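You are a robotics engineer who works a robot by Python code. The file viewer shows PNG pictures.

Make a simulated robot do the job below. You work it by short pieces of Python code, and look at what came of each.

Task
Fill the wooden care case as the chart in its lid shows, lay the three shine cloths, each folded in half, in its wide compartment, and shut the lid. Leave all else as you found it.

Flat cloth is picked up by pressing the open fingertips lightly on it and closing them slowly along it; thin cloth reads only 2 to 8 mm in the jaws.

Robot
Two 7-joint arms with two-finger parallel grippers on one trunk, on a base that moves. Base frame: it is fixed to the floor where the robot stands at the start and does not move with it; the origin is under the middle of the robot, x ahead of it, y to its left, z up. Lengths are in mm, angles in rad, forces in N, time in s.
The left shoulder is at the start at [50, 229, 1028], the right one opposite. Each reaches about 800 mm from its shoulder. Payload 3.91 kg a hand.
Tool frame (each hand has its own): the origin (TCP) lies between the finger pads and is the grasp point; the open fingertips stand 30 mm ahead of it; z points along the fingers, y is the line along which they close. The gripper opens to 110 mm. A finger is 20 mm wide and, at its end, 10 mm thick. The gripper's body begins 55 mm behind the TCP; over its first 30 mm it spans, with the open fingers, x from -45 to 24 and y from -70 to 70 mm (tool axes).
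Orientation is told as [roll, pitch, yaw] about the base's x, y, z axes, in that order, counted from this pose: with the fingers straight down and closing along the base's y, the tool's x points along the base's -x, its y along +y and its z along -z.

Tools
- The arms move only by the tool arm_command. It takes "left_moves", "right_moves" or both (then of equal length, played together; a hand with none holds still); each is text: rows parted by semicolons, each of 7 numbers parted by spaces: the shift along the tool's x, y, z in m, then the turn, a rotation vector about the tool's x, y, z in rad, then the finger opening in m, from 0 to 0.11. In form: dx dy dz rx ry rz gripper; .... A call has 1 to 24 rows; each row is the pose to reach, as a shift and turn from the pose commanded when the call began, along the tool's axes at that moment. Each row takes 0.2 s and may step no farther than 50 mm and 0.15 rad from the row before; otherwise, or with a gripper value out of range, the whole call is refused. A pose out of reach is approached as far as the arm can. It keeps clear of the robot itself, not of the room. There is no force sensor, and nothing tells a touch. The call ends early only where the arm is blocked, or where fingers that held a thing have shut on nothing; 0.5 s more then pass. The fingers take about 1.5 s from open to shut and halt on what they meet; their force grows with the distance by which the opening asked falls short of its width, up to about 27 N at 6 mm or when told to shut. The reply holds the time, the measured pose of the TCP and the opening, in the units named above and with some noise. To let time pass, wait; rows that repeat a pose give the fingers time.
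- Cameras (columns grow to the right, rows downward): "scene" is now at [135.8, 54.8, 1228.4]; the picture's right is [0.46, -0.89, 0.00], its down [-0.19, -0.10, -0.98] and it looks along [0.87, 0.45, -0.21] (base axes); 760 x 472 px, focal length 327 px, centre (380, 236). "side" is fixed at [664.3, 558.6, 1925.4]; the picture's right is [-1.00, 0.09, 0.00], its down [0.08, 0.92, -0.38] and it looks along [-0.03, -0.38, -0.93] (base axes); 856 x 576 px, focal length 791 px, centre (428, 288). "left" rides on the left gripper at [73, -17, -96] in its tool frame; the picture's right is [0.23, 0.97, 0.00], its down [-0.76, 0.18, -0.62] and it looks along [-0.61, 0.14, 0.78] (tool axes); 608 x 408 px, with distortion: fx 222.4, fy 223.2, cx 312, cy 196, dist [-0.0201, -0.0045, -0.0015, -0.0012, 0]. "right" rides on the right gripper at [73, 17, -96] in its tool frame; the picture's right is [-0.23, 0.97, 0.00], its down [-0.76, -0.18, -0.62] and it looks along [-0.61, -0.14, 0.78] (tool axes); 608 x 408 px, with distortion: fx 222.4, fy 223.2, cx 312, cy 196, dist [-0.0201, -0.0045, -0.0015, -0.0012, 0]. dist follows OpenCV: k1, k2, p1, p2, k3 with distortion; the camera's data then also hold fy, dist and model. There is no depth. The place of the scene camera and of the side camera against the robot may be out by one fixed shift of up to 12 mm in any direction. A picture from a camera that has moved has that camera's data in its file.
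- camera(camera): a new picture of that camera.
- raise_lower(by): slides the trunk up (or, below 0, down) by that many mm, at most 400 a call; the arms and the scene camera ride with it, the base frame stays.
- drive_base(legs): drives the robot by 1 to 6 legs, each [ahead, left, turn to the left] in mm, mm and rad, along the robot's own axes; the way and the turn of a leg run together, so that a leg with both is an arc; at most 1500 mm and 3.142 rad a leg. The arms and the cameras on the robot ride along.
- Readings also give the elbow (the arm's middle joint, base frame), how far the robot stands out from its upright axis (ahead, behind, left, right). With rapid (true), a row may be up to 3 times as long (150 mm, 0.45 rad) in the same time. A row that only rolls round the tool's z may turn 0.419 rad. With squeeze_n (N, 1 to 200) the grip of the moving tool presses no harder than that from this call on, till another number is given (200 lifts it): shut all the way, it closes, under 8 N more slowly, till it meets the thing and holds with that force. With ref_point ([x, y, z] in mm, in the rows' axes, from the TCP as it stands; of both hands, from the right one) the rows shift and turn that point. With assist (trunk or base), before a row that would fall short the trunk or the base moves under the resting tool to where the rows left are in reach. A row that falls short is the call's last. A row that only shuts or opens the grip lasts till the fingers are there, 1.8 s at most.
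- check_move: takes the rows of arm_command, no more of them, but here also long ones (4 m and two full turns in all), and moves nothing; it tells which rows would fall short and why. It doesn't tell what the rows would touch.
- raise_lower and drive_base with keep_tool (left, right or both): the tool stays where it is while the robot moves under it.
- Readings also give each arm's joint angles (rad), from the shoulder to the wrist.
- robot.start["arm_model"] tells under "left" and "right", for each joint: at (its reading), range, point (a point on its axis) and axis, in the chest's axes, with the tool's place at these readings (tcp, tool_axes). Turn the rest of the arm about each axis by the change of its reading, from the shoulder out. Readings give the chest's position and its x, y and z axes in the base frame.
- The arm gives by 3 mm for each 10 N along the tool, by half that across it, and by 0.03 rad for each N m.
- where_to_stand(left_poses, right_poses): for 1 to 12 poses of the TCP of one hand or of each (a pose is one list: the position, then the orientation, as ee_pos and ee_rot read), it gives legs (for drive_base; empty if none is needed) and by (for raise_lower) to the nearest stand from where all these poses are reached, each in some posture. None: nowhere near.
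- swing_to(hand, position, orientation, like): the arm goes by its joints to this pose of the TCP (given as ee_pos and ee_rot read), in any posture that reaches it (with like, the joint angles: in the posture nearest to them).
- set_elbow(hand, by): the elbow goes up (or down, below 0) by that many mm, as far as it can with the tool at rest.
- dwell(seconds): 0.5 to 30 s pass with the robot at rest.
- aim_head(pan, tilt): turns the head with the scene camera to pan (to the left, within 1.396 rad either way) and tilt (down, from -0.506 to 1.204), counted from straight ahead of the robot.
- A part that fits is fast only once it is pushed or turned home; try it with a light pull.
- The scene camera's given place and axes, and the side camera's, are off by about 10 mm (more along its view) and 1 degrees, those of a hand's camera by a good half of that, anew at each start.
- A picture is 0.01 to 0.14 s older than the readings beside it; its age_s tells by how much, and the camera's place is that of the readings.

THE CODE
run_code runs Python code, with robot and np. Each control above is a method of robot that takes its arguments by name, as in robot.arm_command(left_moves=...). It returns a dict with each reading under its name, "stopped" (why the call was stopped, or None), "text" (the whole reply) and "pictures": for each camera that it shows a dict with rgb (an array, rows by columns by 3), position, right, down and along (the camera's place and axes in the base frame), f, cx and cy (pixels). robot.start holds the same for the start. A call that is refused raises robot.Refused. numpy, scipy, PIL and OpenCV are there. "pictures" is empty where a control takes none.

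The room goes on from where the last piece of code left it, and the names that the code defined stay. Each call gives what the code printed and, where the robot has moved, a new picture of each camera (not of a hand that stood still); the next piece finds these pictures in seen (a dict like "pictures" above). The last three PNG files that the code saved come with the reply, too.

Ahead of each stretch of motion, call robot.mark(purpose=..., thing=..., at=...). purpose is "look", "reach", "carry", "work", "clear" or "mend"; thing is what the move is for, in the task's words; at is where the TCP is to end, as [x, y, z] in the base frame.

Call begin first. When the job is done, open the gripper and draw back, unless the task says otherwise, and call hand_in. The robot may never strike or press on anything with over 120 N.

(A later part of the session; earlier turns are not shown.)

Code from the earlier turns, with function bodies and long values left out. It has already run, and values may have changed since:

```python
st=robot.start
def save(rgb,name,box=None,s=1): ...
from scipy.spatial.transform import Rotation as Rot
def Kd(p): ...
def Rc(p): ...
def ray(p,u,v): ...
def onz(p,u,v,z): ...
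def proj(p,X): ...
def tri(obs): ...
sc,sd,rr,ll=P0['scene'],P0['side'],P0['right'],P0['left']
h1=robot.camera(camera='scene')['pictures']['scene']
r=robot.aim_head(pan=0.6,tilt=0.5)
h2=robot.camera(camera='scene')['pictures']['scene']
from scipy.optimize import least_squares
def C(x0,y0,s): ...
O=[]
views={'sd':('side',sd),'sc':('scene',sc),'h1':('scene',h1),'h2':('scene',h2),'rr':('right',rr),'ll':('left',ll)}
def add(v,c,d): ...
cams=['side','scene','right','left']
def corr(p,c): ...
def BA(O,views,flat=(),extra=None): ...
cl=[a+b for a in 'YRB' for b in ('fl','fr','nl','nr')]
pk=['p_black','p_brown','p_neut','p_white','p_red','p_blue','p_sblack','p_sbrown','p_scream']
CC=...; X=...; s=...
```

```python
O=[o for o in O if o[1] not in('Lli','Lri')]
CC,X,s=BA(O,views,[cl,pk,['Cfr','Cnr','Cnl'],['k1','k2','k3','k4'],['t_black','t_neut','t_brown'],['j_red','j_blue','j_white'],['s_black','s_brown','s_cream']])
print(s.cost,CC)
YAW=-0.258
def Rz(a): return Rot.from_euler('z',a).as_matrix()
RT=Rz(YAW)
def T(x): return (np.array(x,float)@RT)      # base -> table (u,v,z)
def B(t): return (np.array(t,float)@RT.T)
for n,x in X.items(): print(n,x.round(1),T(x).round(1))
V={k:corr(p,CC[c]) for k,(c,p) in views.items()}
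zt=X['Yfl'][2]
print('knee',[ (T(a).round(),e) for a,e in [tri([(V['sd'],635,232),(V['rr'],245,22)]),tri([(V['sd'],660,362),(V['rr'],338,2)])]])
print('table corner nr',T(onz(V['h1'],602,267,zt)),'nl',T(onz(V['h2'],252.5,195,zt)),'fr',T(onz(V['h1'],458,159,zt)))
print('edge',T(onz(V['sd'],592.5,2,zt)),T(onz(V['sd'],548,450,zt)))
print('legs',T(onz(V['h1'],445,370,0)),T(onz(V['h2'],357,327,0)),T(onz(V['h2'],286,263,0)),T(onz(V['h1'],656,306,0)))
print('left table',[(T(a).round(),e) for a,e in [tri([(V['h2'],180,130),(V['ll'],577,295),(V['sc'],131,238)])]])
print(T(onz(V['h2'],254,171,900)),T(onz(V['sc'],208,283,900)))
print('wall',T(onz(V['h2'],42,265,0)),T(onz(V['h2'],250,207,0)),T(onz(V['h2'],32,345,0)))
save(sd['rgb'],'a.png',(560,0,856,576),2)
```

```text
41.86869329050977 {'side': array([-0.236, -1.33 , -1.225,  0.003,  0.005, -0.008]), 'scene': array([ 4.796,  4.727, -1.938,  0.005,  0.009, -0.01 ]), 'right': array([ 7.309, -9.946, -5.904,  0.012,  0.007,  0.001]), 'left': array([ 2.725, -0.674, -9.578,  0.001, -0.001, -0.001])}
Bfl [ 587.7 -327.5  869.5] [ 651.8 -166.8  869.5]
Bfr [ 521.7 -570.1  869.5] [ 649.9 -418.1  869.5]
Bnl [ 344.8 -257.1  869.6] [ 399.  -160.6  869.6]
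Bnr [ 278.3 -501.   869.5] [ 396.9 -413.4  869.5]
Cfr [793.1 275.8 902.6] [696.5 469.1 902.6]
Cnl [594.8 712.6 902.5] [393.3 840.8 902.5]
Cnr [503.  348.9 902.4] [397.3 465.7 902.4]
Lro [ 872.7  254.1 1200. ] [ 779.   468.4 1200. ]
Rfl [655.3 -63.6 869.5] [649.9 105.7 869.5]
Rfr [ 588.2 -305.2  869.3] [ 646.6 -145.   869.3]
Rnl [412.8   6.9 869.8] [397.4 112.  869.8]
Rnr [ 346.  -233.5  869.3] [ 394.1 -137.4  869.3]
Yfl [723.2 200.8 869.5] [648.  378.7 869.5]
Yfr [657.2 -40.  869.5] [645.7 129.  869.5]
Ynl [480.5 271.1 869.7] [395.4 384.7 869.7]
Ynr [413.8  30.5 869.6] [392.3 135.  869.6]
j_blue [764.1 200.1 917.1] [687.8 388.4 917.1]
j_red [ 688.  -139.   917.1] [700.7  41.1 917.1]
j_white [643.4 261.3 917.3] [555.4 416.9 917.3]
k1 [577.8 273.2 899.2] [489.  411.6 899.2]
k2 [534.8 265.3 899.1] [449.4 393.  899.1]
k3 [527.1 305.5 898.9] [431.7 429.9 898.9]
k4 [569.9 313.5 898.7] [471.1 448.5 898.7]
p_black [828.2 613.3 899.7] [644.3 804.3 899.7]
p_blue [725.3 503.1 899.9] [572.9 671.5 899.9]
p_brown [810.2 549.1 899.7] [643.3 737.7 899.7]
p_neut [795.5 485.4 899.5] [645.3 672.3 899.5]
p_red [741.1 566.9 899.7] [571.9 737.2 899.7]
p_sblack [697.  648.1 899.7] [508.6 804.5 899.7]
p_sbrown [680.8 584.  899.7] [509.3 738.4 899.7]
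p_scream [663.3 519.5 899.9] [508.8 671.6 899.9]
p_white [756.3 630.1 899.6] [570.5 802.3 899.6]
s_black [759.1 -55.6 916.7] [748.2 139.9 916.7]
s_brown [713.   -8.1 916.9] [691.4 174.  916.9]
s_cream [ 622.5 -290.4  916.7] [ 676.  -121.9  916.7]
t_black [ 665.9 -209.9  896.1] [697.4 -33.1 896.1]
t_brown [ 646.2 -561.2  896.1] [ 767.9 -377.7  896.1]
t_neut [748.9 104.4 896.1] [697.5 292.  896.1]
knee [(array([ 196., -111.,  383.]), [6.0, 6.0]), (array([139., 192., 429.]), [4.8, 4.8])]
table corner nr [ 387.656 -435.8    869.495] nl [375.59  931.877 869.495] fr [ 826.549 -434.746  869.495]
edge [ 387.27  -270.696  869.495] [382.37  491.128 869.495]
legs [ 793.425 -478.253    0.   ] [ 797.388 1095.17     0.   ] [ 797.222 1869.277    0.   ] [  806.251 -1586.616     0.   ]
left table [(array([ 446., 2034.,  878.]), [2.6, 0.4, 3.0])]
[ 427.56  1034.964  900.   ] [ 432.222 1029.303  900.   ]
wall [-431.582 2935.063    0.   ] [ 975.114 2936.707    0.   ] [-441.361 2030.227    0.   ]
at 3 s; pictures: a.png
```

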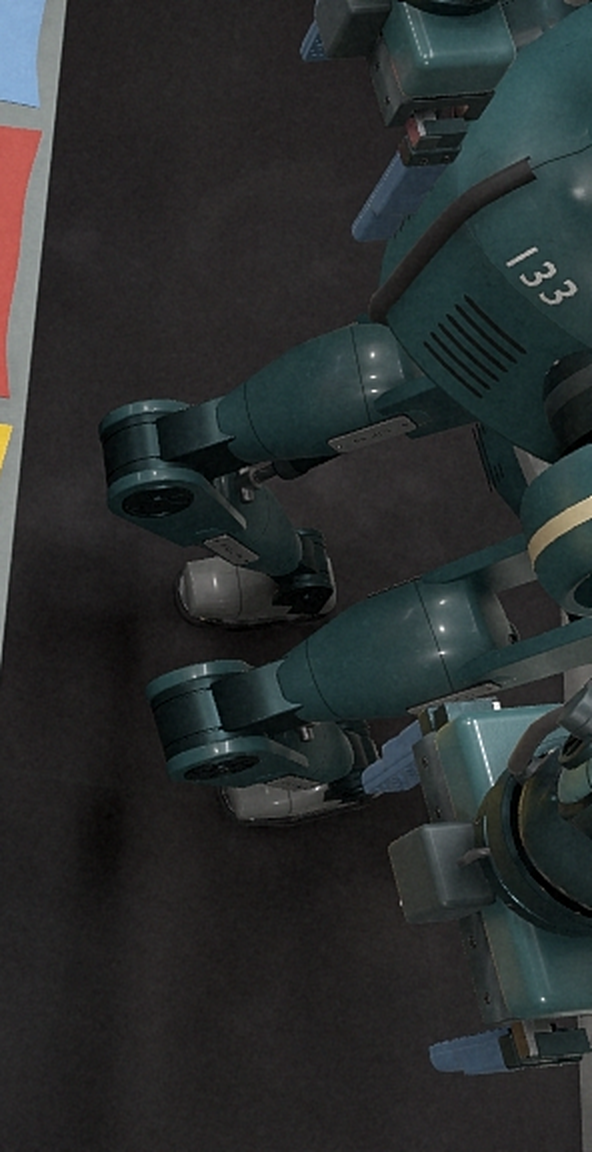

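```python
AM=st['arm_model']
def FK(h,q):
    m=AM[h];R=np.eye(3);t=np.zeros(3);pts=[]
    for i in range(7):
        p=np.array(m['point'][i]);a=np.array(m['axis'][i]);a=a/np.linalg.norm(a)
        pts.append(R@p+t)
        Ri=Rot.from_rotvec(a*(q[i]-m['at'][i])).as_matrix()
        t=R@(p-Ri@p)+t;R=R@Ri
    return R@np.array(m['tcp'])+t,R@np.array(m['tool_axes']).T,np.array(pts)
R0=np.diag([-1.,1,-1])
def rpy2R(r): return Rot.from_euler('xyz',r).as_matrix()@R0
def R2rpy(R): return Rot.from_matrix(R@R0.T).as_euler('xyz')
print(rpy2R(st['right_ee_rot']).T, AM['right']['tool_axes'])
def TR(yaw=0,tilt=0,roll=0):
    # tool orientation in the table frame: yaw about z, tilt>0 fingers point away from the camera side (forward)
    return Rz(yaw)@Rot.from_euler('y',-tilt).as_matrix()@Rot.from_euler('x',roll).as_matrix()@R0
print(TR(0,.3)[:,2])
def IK(h,p,R,q0):
    rg=np.array(AM[h]['range'])
    def f(q):
        a,b,_=FK(h,q);return np.r_[(a-p),Rot.from_matrix(b@R.T).as_rotvec()*300,(q-q0)*0.5]
    s=least_squares(f,np.clip(q0,rg[:,0]+.04,rg[:,1]-.04),bounds=(rg[:,0]+.03,rg[:,1]-.03))
    return s.x,np.linalg.norm(s.fun[:6])
print(FK('left',[0,0,0,0,0,0,0])[2].round(),FK('left',[0,0,0,0,0,0,0])[1])
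print(FK('left',[0,0,0,1.57,0,1.57,0])[:2],FK('right',[0,0,0,1.57,0,1.57,0])[:2])
def pose(t,R): return list(B(t))+list(R2rpy(RT@R))
print(robot.where_to_stand(left_poses=[pose([697,-33,915],TR())],right_poses=[pose([768,-378,915],TR())])['text'])
print(robot.where_to_stand(left_poses=[pose([644,804,935],TR())],right_poses=[pose([644,738,935],TR(.7)),pose([688,388,925],TR())])['text'])
```

```text
[[-1.    -0.002  0.005]
 [-0.002  1.     0.009]
 [-0.005  0.009 -1.   ]] [[-1.0, -0.0024, 0.0054], [-0.0024, 1.0, 0.008], [-0.0054, 0.008, -1.0]]
[ 0.296  0.    -0.955]
[[  50.  165.    0.]
 [  50.  229.    0.]
 [  50.  229.  -93.]
 [  70.  229. -310.]
 [  50.  229. -406.]
 [  50.  229. -610.]
 [  50.  229. -665.]] [[-1. -0.  0.]
 [-0.  1.  0.]
 [-0.  0. -1.]]
(array([ 370.35 ,  229.098, -140.173]), array([[ 1.   , -0.   ,  0.002],
       [ 0.   ,  1.   , -0.   ],
       [-0.002,  0.   ,  1.   ]])) (array([ 370.295, -228.872, -140.248]), array([[ 1.   , -0.   ,  0.002],
       [ 0.   ,  1.   ,  0.   ],
       [-0.002,  0.   ,  1.   ]]))
legs: [[150.0, -300.0, 0.0]]
by: 100.0
legs: [[375.0, 600.0, 0.0]]
by: 0.0
at 3 s; pictures: scene, side
```

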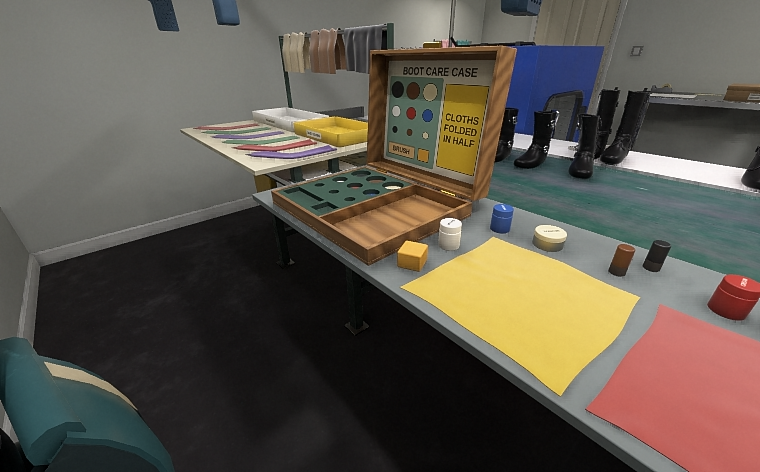

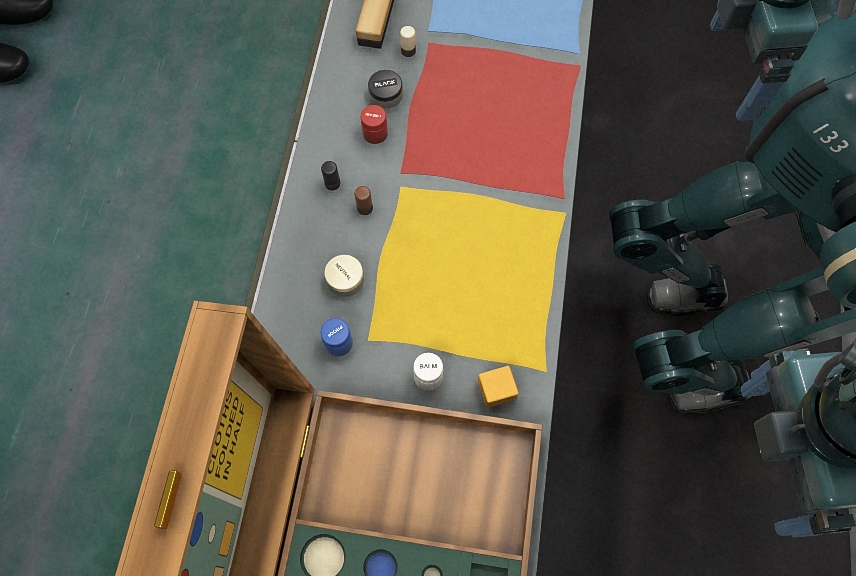

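```python
def chain(h,q,path,base,zs):
    p0,Rr,_=FK(h,q)
    for name,t,R in path:
        p1=np.array(t,float)-[base[0],base[1],zs]
        rv=Rot.from_matrix(R@Rr.T).as_rotvec()
        for k in np.linspace(0,1,7)[1:]:
            q,e=IK(h,p0+(p1-p0)*k,Rot.from_rotvec(rv*k).as_matrix()@Rr,q)
        p0,Rr=p1,R
        print(h,name,q.round(2),round(e,1),'elbow',(FK(h,q)[2][3]+[base[0],base[1],zs]).round())
    return q
zs=1158
ql=chain('left',np.array(AM['left']['at']),[('tblack',[697,-33,915],TR()),('carry',[540,30,1020],TR())],(190,-200),zs)
ql=chain('left',ql,[('pblack',[644,804,935],TR()),('brush',[445,770,935],TR(-1.57)),('x',[445,770,935],TR(0)),('brush+',[445,770,935],TR(1.57))],(190,600),zs)
qr=chain('right',np.array(AM['right']['at']),[('tbrown',[768,-378,915],TR(.7)),('carry',[540,-400,1020],TR(.7))],(190,-200),zs)
qr=chain('right',qr,[('pbrown',[644,738,935],TR(.7)),('neut',[697,292,915],TR(.7)),('red',[700,41,930],TR(0)),('pred',[572,738,940],TR(0)),('psbl',[509,804,940],TR(0)),('psbl',[509,804,940],TR(.6)),('blk',[460,420,915],TR(.44))],(190,600),zs)
```

```text
left tblack [ 1.94 -0.37  2.54  1.21  0.9   1.13  2.67] 74.4 elbow [ 520.  -73. 1247.]
left carry [ 2.58 -0.37  2.54  2.16  0.91  0.97  2.07] 76.1 elbow [ 411.  -73. 1397.]
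left pblack [ 2.12 -0.37  2.54  1.62  1.01  1.03  2.34] 76.5 elbow [ 499.  727. 1297.]
left brush [ 2.36 -0.37  2.54  2.48  1.42  0.88 -0.08] 122.8 elbow [ 458.  727. 1354.]
left x [ 2.36 -0.37  2.54  2.48  1.42  0.88  1.49] 122.8 elbow [ 458.  727. 1354.]
left brush+ [ 2.31 -0.37  2.54  2.48  1.5   0.89  2.97] 123.5 elbow [ 467.  727. 1344.]
right tbrown [ 1.58  0.51 -1.76  1.31 -1.57  1.38 -2.97] 31.6 elbow [ 520. -563. 1156.]
right carry [ 1.77  0.99 -1.6   2.22 -1.4   1.61 -2.6 ] 0.0 elbow [ 424. -677. 1194.]
right pbrown [ 1.56 -0.22 -1.68  1.06 -1.53  1.48 -2.57] 0.0 elbow [ 538.  458. 1153.]
right neut [ 1.76  0.89 -2.01  1.69 -1.57  1.27 -2.97] 44.9 elbow [ 446.  140. 1189.]
right red [ 1.65  1.17 -1.82  1.23 -1.57  1.38 -2.97] 54.8 elbow [ 380.   93. 1164.]
right pred [ 1.61 -0.16 -1.7   1.38 -1.51  1.44 -1.6 ] 0.0 elbow [ 543.  441. 1167.]
right psbl [ 1.47 -0.37 -1.57  1.3  -1.67  1.58 -1.47] 1.2 elbow [ 520.  502. 1129.]
right psbl [ 1.47 -0.37 -1.57  1.3  -1.67  1.58 -2.07] 1.2 elbow [ 520.  502. 1129.]
right blk [ 1.43  0.99 -1.67  2.48 -1.78  1.5  -2.07] 3.0 elbow [ 426.  124. 1130.]
at 3 s; pictures: none, as the robot has not moved
```

```python
qn=np.array([0.6,0.7,-0.6,1.9,0.8,-1.2,0.3])
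for h,sg in(('left',1),('right',-1)):
    q,e=IK(h,np.array([350,sg*200,1040-zs]),TR(),qn);print(h,q.round(2),e,FK(h,q)[2][3].round())
    if h=='left':qL=q
    else:qR=q
ql=chain('left',qL,[('tblack',[697,-33,915],TR()),('carry',[540,30,1020],TR())],(190,-200),zs)
ql=chain('left',ql,[('pblack',[644,804,935],TR()),('brush',[445,770,935],TR(-1.57)),('x',[445,770,935],TR(0)),('brush+',[445,770,935],TR(1.57))],(190,600),zs)
qr=chain('right',qR,[('tbrown',[768,-378,915],TR(.7)),('carry',[540,-400,1020],TR(.7))],(190,-200),zs)
qr=chain('right',qr,[('pbrown',[644,738,935],TR(.7)),('neut',[697,292,915],TR(.7)),('red',[700,41,930],TR(0)),('pred',[572,738,940],TR(0)),('psbl',[509,804,940],TR(0)),('psbl',[509,804,940],TR(.6)),('blk',[460,420,915],TR(.44))],(190,600),zs)
```

```text
left [ 1.29  0.88 -0.97  2.21  1.65 -1.98  1.29] 0.003093925598481498 [254. 458. -48.]
right [ 1.29  0.88 -0.97  2.21  1.65 -1.98  1.29] 0.0030940112559437504 [ 254. -458.  -48.]
left tblack [ 1.2   0.58 -1.19  1.55  1.25 -1.72  0.88] 0.0 elbow [ 493.  184. 1067.]
left carry [ 1.24  1.01 -0.99  2.23  1.61 -1.91  1.17] 0.0 elbow [ 412.  283. 1110.]
left pblack [ 1.17  0.78 -1.15  1.82  1.32 -1.76  0.96] 0.0 elbow [ 458. 1034. 1074.]
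left brush [ 1.14  0.9  -1.28  2.48  1.39 -1.75 -0.04] 16.4 elbow [ 431. 1060. 1076.]
left x [ 1.14  0.9  -1.29  2.48  1.39 -1.75  1.53] 16.3 elbow [ 431. 1060. 1077.]
left brush+ [ 0.75  0.82 -0.89  2.48  1.28 -1.98  2.97] 19.6 elbow [ 402. 1045. 1004.]
right tbrown [ 1.3   0.44 -1.24  1.15  1.26 -1.65 -0.05] 0.0 elbow [ 519. -545. 1086.]
right carry [ 1.3   0.92 -1.06  2.22  1.61 -1.9   0.57] 0.0 elbow [ 437. -665. 1113.]
right pbrown [ 1.36 -0.23 -1.38  1.06  1.27 -1.68  0.55] 0.0 elbow [ 532.  460. 1099.]
right neut [ 1.25  0.9  -1.27  1.53  1.37 -1.61 -0.1 ] 0.0 elbow [ 438.  139. 1098.]
right red [ 1.3   1.04 -1.21  0.89  1.39 -1.59 -0.17] 0.0 elbow [ 408.  113. 1119.]
right pred [ 1.32 -0.17 -1.39  1.38  1.28 -1.74  1.5 ] 0.0 elbow [ 533.  443. 1086.]
right psbl [ 1.47 -0.37 -1.57  1.3   1.47 -1.58  1.67] 1.1 elbow [ 520.  502. 1129.]
right psbl [ 1.47 -0.37 -1.57  1.3   1.47 -1.58  1.07] 1.1 elbow [ 520.  502. 1129.]
right blk [ 1.43  0.99 -1.67  2.48  1.36 -1.5   1.07] 3.0 elbow [ 426.  124. 1130.]
at 3 s; pictures: none, as the robot has not moved
```

```python
S=dict(r)
def upd(r):
    global S
    for k,v in r.items():
        if k not in('pictures',): S[k]=v
    if r.get('stopped'): print('STOPPED:',r['stopped'])
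    return r
def cur(h): return T(S[h+'_ee_pos']), RT.T@rpy2R(S[h+'_ee_rot'])
def ytr(R):
    e=Rot.from_matrix(R@R0.T).as_euler('xyz');return np.array([e[2],-e[1],e[0]])
def base():
    x,y,a=S['robot x, y, heading'];t=T([x,y,0]);return np.array([t[0],t[1],a-YAW])
def status():
    for h in('left','right'):
        p,R=cur(h);print(h,p.round(1),'ytr',ytr(R).round(3),'gap',S[h+'_finger_gap'],'q',np.round(S[h+'_joint angles'],2),'elb',T(S[h+'_elbow']).round())
    print('base',base().round(3),'chest',T(S['chest position']).round(1),'t',S['time'])
def mark(p,thing,t): robot.mark(purpose=p,thing=thing,at=[float(a) for a in B(t)])
def leg(u,v,a=0.):
    b=base();d=Rz(-b[2])[:2,:2]@np.array([u-b[0],v-b[1]]);th=a-b[2]
    if abs(th)>1e-3: d=np.linalg.solve(np.array([[np.sin(th),-(1-np.cos(th))],[1-np.cos(th),np.sin(th)]])/th,d)
    return [float(d[0]),float(d[1]),float(th)]
def drive(u,v,a=0.,**k):
    return upd(robot.drive_base(legs=[leg(u,v,a)],**k))
mark('reach','black tin',[697,-33,1020])
upd(robot.raise_lower(by=130,keep_tool='both'));status()
zs=S['chest position'][2]
pl=np.array([697-190-15,-33+200,1030.]);ql,e=IK('left',pl-[0,0,zs],TR(-.4),np.array([1.2,.6,-1.2,1.55,1.25,-1.7,.6]));print(ql,e)
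try:
    upd(robot.swing_to(hand='left',position=list(pl),orientation=list(R2rpy(TR(-.4))),like=list(ql)))
except robot.Refused as ex: print(ex)
status()
```

```text
left [ 234.2  534.1 1245.3] ytr [ 0.253 -0.004  0.002] gap 109.9 q [ 2.84 -0.01  2.33  1.48  0.22  1.46  2.33] elb [  87.  273. 1450.]
right [ 270.4  107.1 1230. ] ytr [ 0.262 -0.005  0.009] gap 109.9 q [ 2.72  0.12 -1.93  1.66 -0.43  1.44 -1.91] elb [ 239. -192. 1438.]
base [-0.45   2.881  0.257] chest [  -0.1   -0.2 1157.4] t 5.8
[ 1.388  0.591 -1.113  1.614  1.426 -1.929  0.562] 0.00032087394315650857
left [ 433.1  287.8 1030.3] ytr [-0.147  0.002 -0.002] gap 109.9 q [ 1.38  0.59 -1.1   1.61  1.42 -1.93  0.55] elb [ 205.  454. 1116.]
right [ 270.2  107.2 1230.7] ytr [ 0.262 -0.005  0.009] gap 109.9 q [ 2.73  0.12 -1.93  1.66 -0.43  1.45 -1.92] elb [ 239. -192. 1438.]
base [-0.45   2.881  0.257] chest [  -0.2   -0.1 1157.2] t 14.2
at 14 s; pictures: scene, left, side
```

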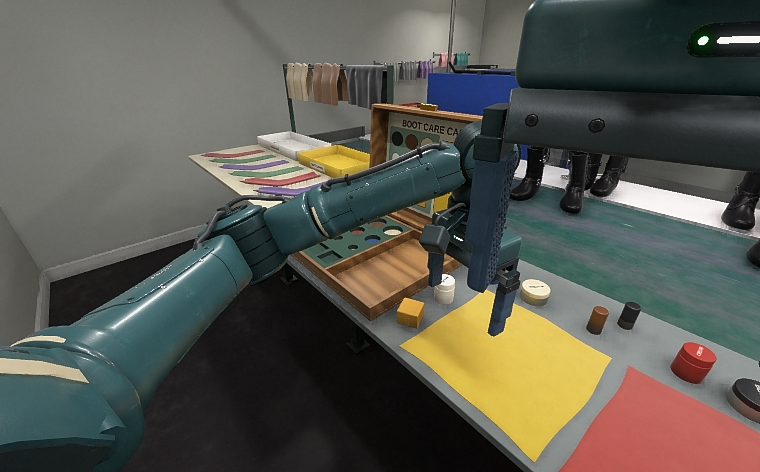

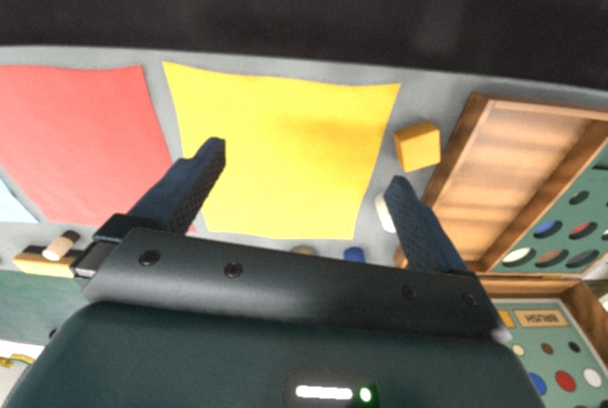

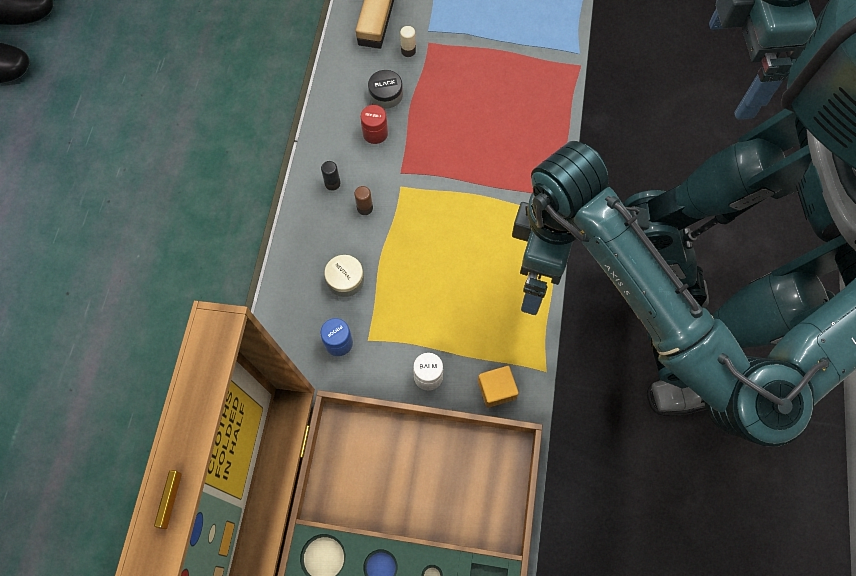

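```python
l1=seen['left'];h3=seen['scene'];sd1=seen['side'];S_l1=dict(S)
save(sd1['rgb'],'a.png',(490,130,650,330),6)
mark('reach','brown tin',[768,-378,1020])
pr=np.array([768-190-25,-378+200,1030.]);qr,e=IK('right',pr-[0,0,zs],TR(0.),np.array([1.3,.44,-1.24,1.15,1.26,-1.65,.6]));print(qr,e)
try:
    upd(robot.swing_to(hand='right',position=list(pr),orientation=list(R2rpy(TR(0.))),like=list(qr)))
except robot.Refused as ex: print(ex)
status()
```

```text
[ 1.455  0.496 -1.164  1.302  1.371 -1.879  0.754] 0.00048090477286999976
left [ 433.1  287.7 1030.2] ytr [-0.147  0.002 -0.004] gap 109.9 q [ 1.38  0.59 -1.1   1.62  1.42 -1.93  0.55] elb [ 205.  454. 1116.]
right [ 580.1  -31.5 1029.4] ytr [ 0.254 -0.002 -0.002] gap 109.9 q [ 1.49  0.51 -1.23  1.3   1.42 -1.85  0.76] elb [ 412. -267. 1142.]
base [-0.45   2.881  0.257] chest [  -0.    -0.2 1157.1] t 19.4
at 19 s; pictures: scene, right, side, a.png
```

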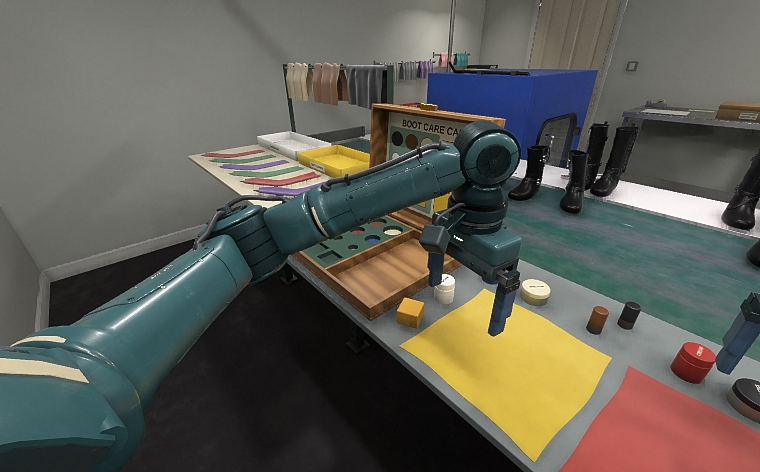

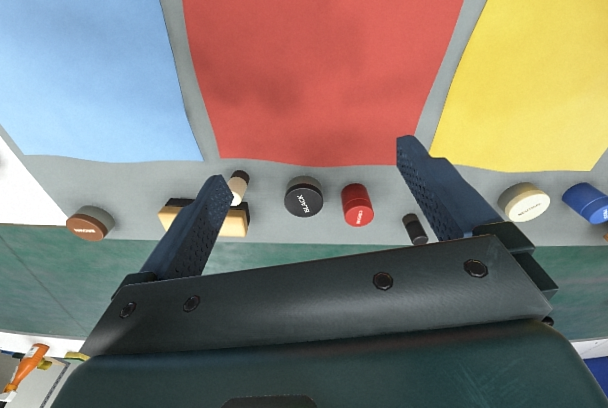

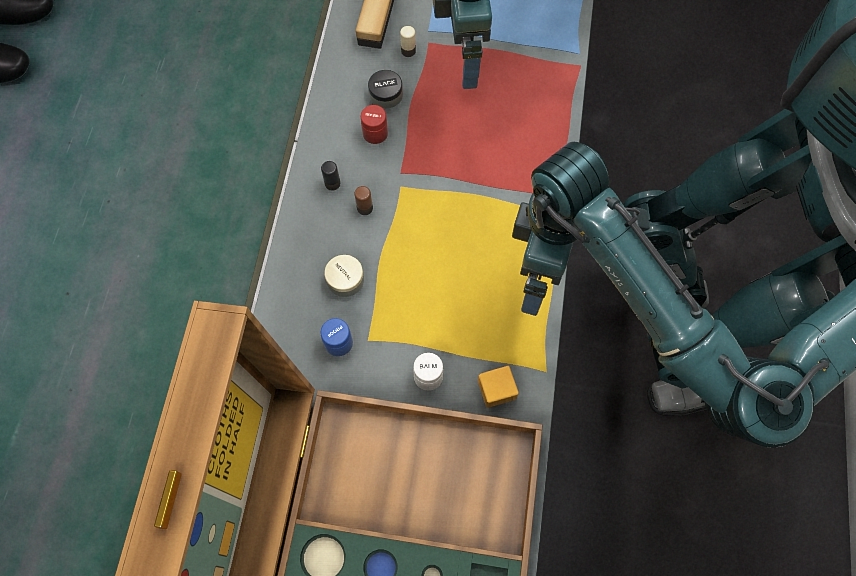

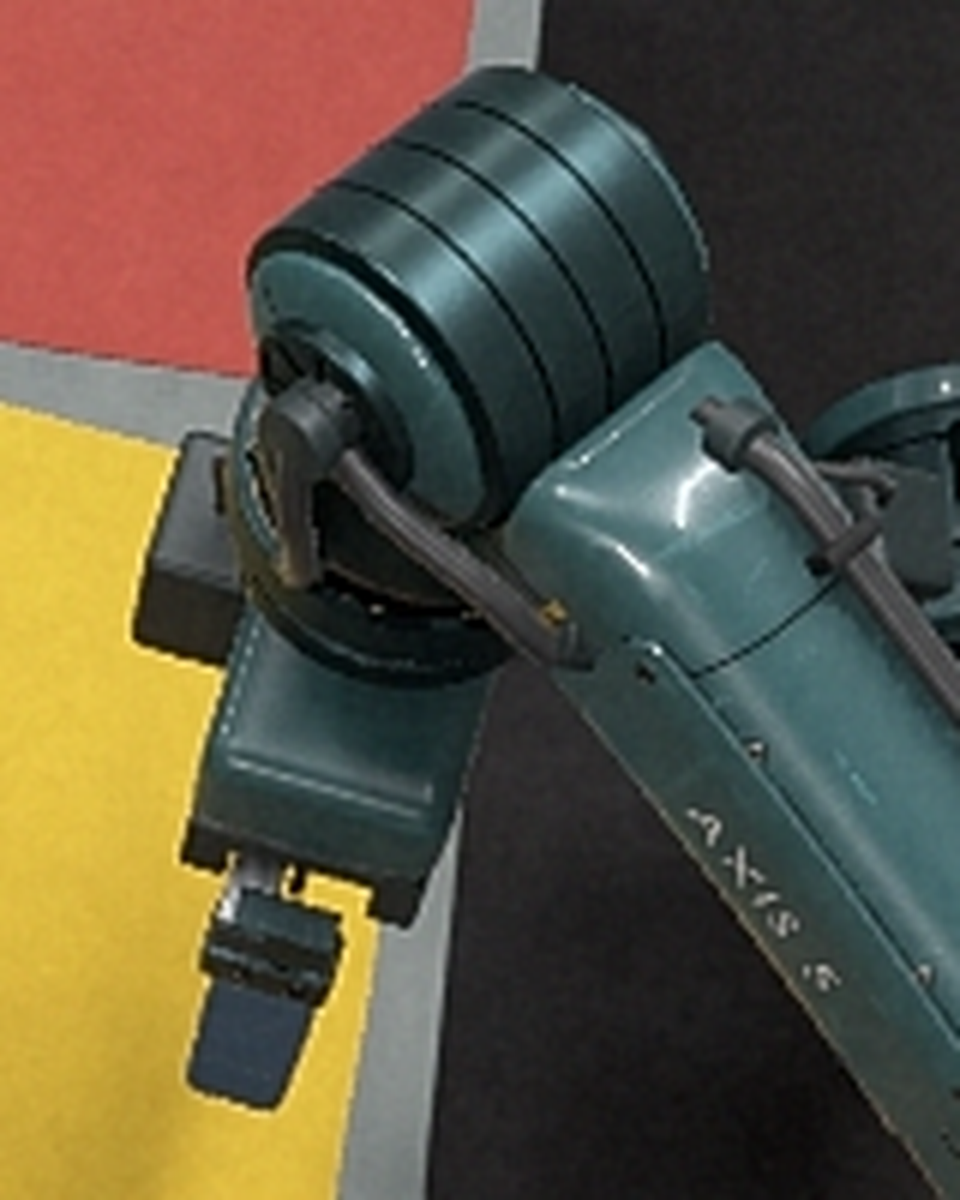

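```python
r1=seen['right'];sd2=seen['side'];h4=seen['scene'];S_r1=dict(S)
mark('reach','black tin and brown tin',[682,-33,1030])
drive(190,-200)
upd(robot.aim_head(pan=0.,tilt=0.6))
status();print(S['stands out'])
save(r1['rgb'],'a.png',(0,130,310,260),5)
save(r1['rgb'],'b.png',(270,120,608,260),5)
save(l1['rgb'],'c.png',(120,40,608,290),3)
```

```text
left [ 681.2  -37.4 1029.9] ytr [-0.398  0.002 -0.002] gap 109.9 q [ 1.38  0.59 -1.1   1.62  1.42 -1.93  0.56] elb [ 504.  182. 1115.]
right [ 741.7 -382.5 1030.1] ytr [-0.004 -0.    -0.003] gap 109.9 q [ 1.49  0.51 -1.23  1.3   1.42 -1.85  0.76] elb [ 518. -568. 1142.]
base [ 189.218 -206.765   -0.005] chest [ 189.4 -203.6 1157. ] t 23.6
[600.0, 300.0, 460.0, 430.0]
at 24 s; pictures: scene, right, left, side, a.png, b.png, c.png
```

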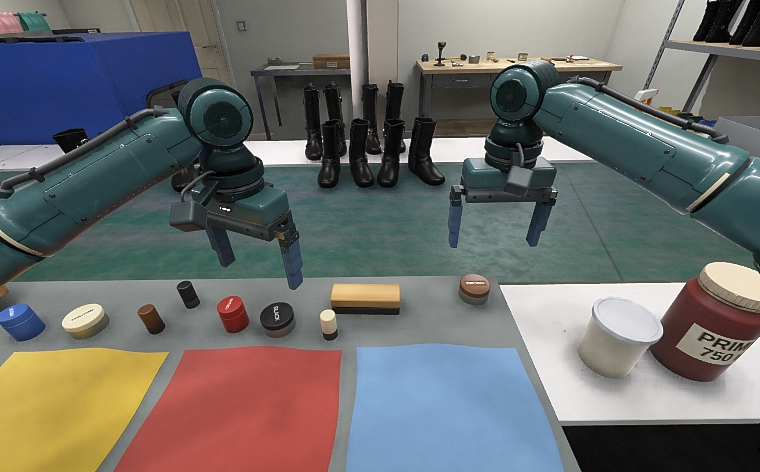

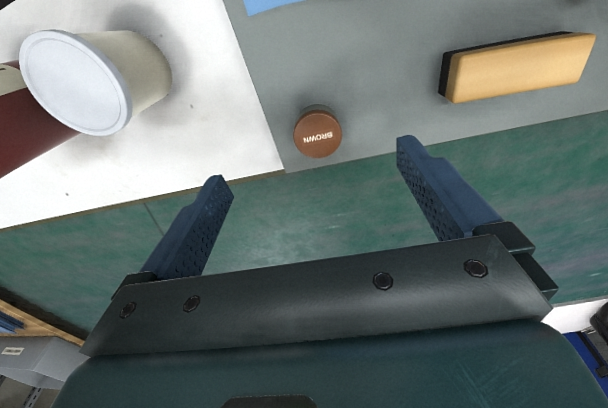

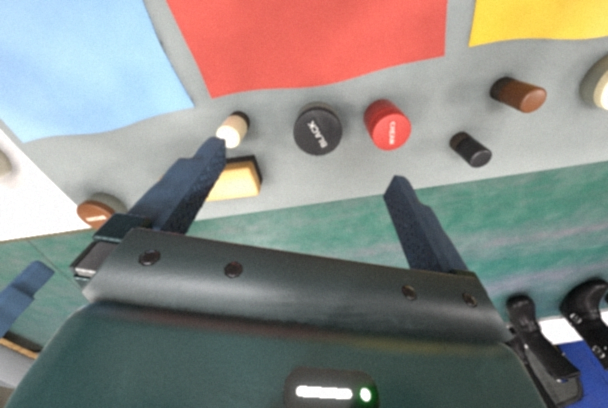

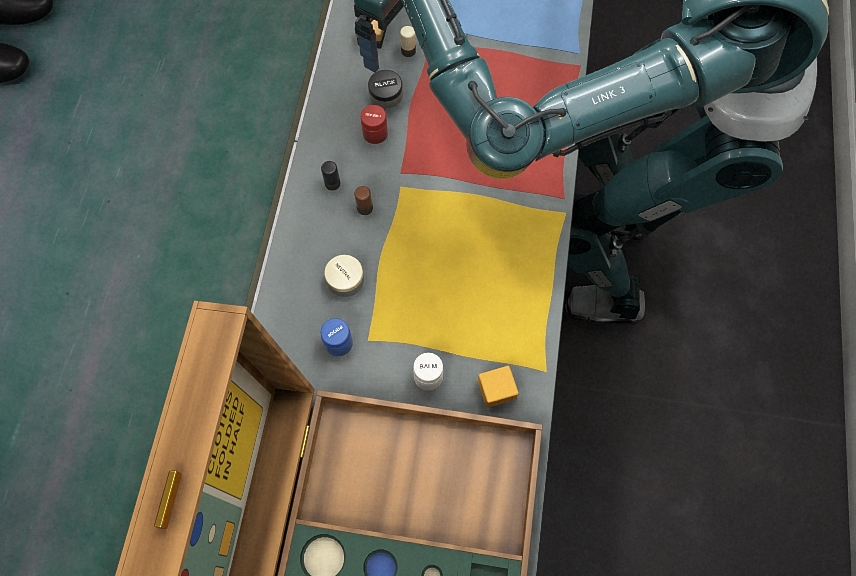

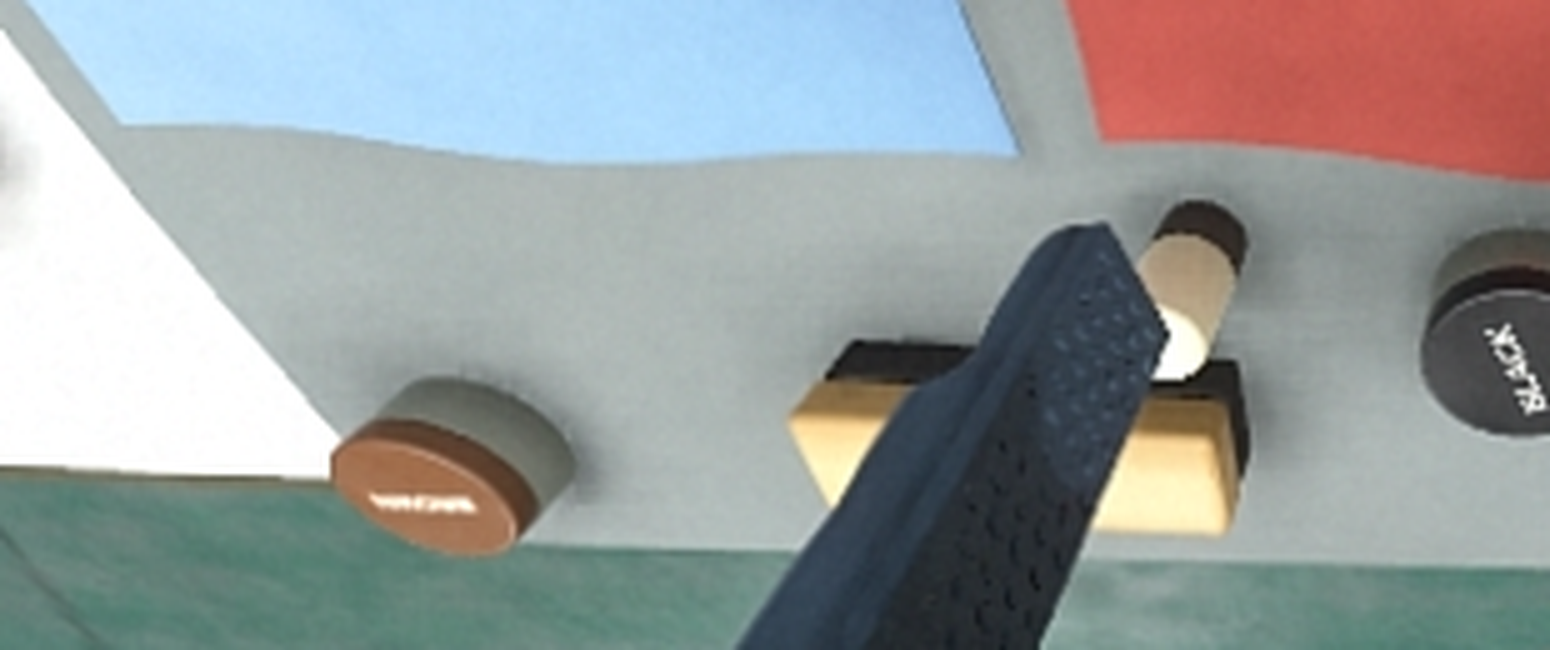

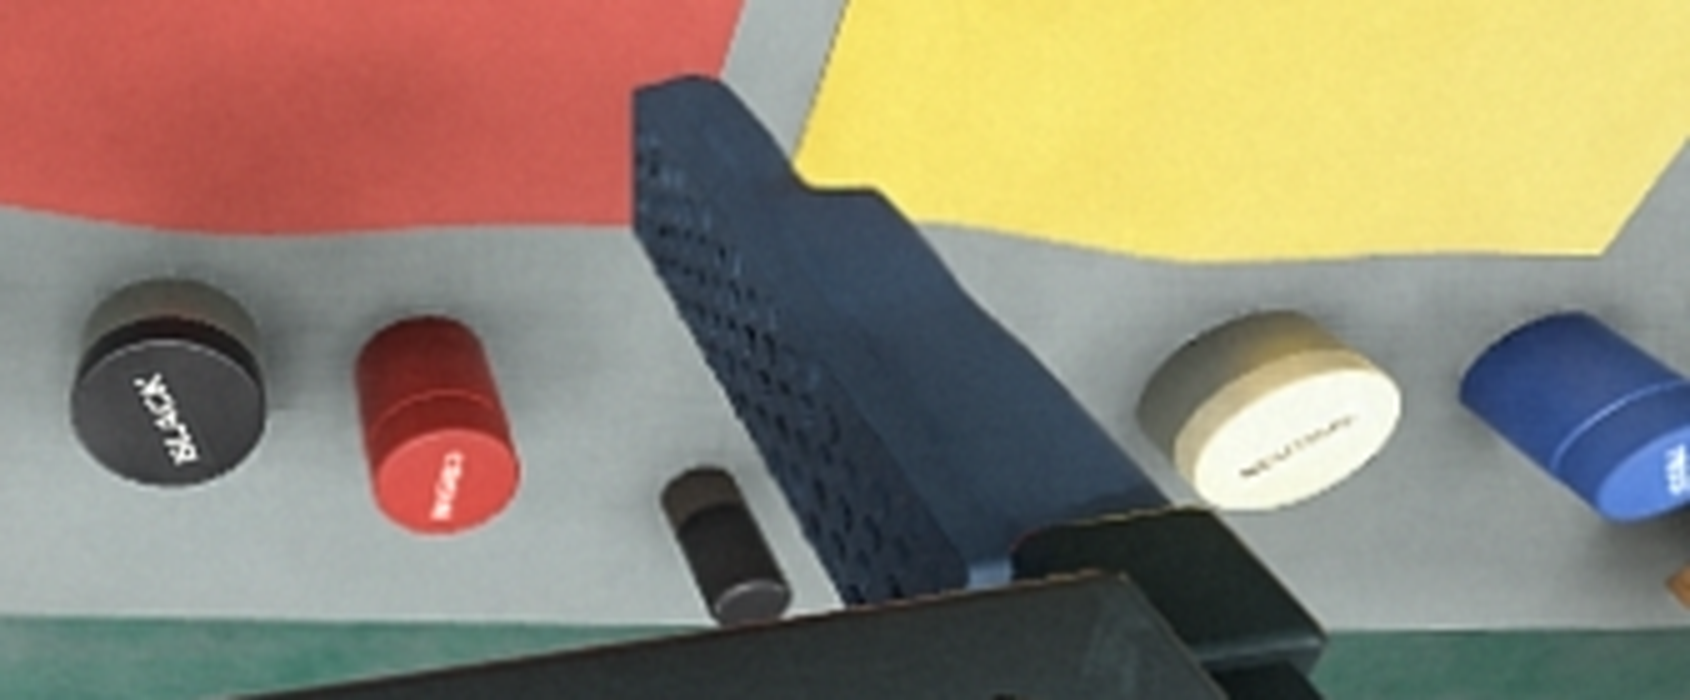

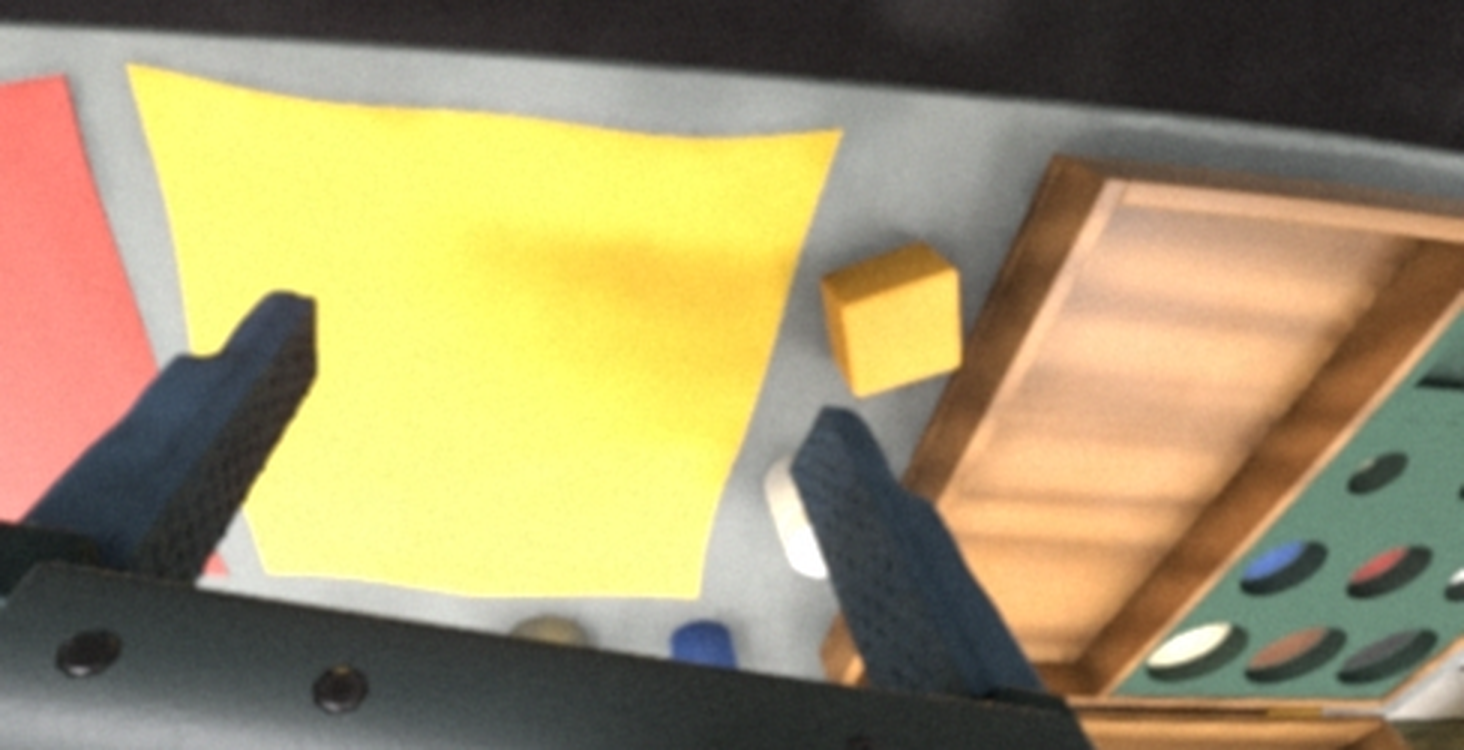

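```python
def base():
    t=T(S['chest position']);ax=S['chest axes'][0];return np.array([t[0],t[1],np.arctan2(ax[1],ax[0])-YAW])
print(base())
l2=seen['left'];r2=seen['right'];h5=seen['scene'];S2=dict(S)
def toolpt(Sx,h,p): return np.array(Sx[h+'_ee_pos'])+np.array(p,float)@rpy2R(Sx[h+'_ee_rot']).T
tips=[[10,55,30],[-10,55,30],[10,-55,30],[-10,-55,30]]
print(proj(r1,toolpt(S_r1,'right',tips)));print(proj(corr(r1,CC['right']),toolpt(S_r1,'right',tips)))
print(proj(l1,toolpt(S_l1,'left',tips)));print(proj(corr(l1,CC['left']),toolpt(S_l1,'left',tips)))
save(r2['rgb'],'a.png',(190,0,608,220),4)
save(l2['rgb'],'b.png',(170,20,608,230),4)
save(h5['rgb'],'c.png',(130,260,560,380),4)
```

```text
[ 189.42  -203.609   -0.002]
[[398.3   129.707]
 [398.119 158.948]
 [227.23  166.219]
 [240.03  189.86 ]]
[[384.963 145.856]
 [385.883 172.618]
 [221.785 179.221]
 [234.675 200.818]]
[[396.19  169.061]
 [383.515 192.433]
 [225.307 132.66 ]
 [225.577 161.615]]
[[387.062 171.273]
 [375.742 193.152]
 [226.638 137.722]
 [226.81  164.473]]
at 24 s; pictures: a.png, b.png, c.png
```

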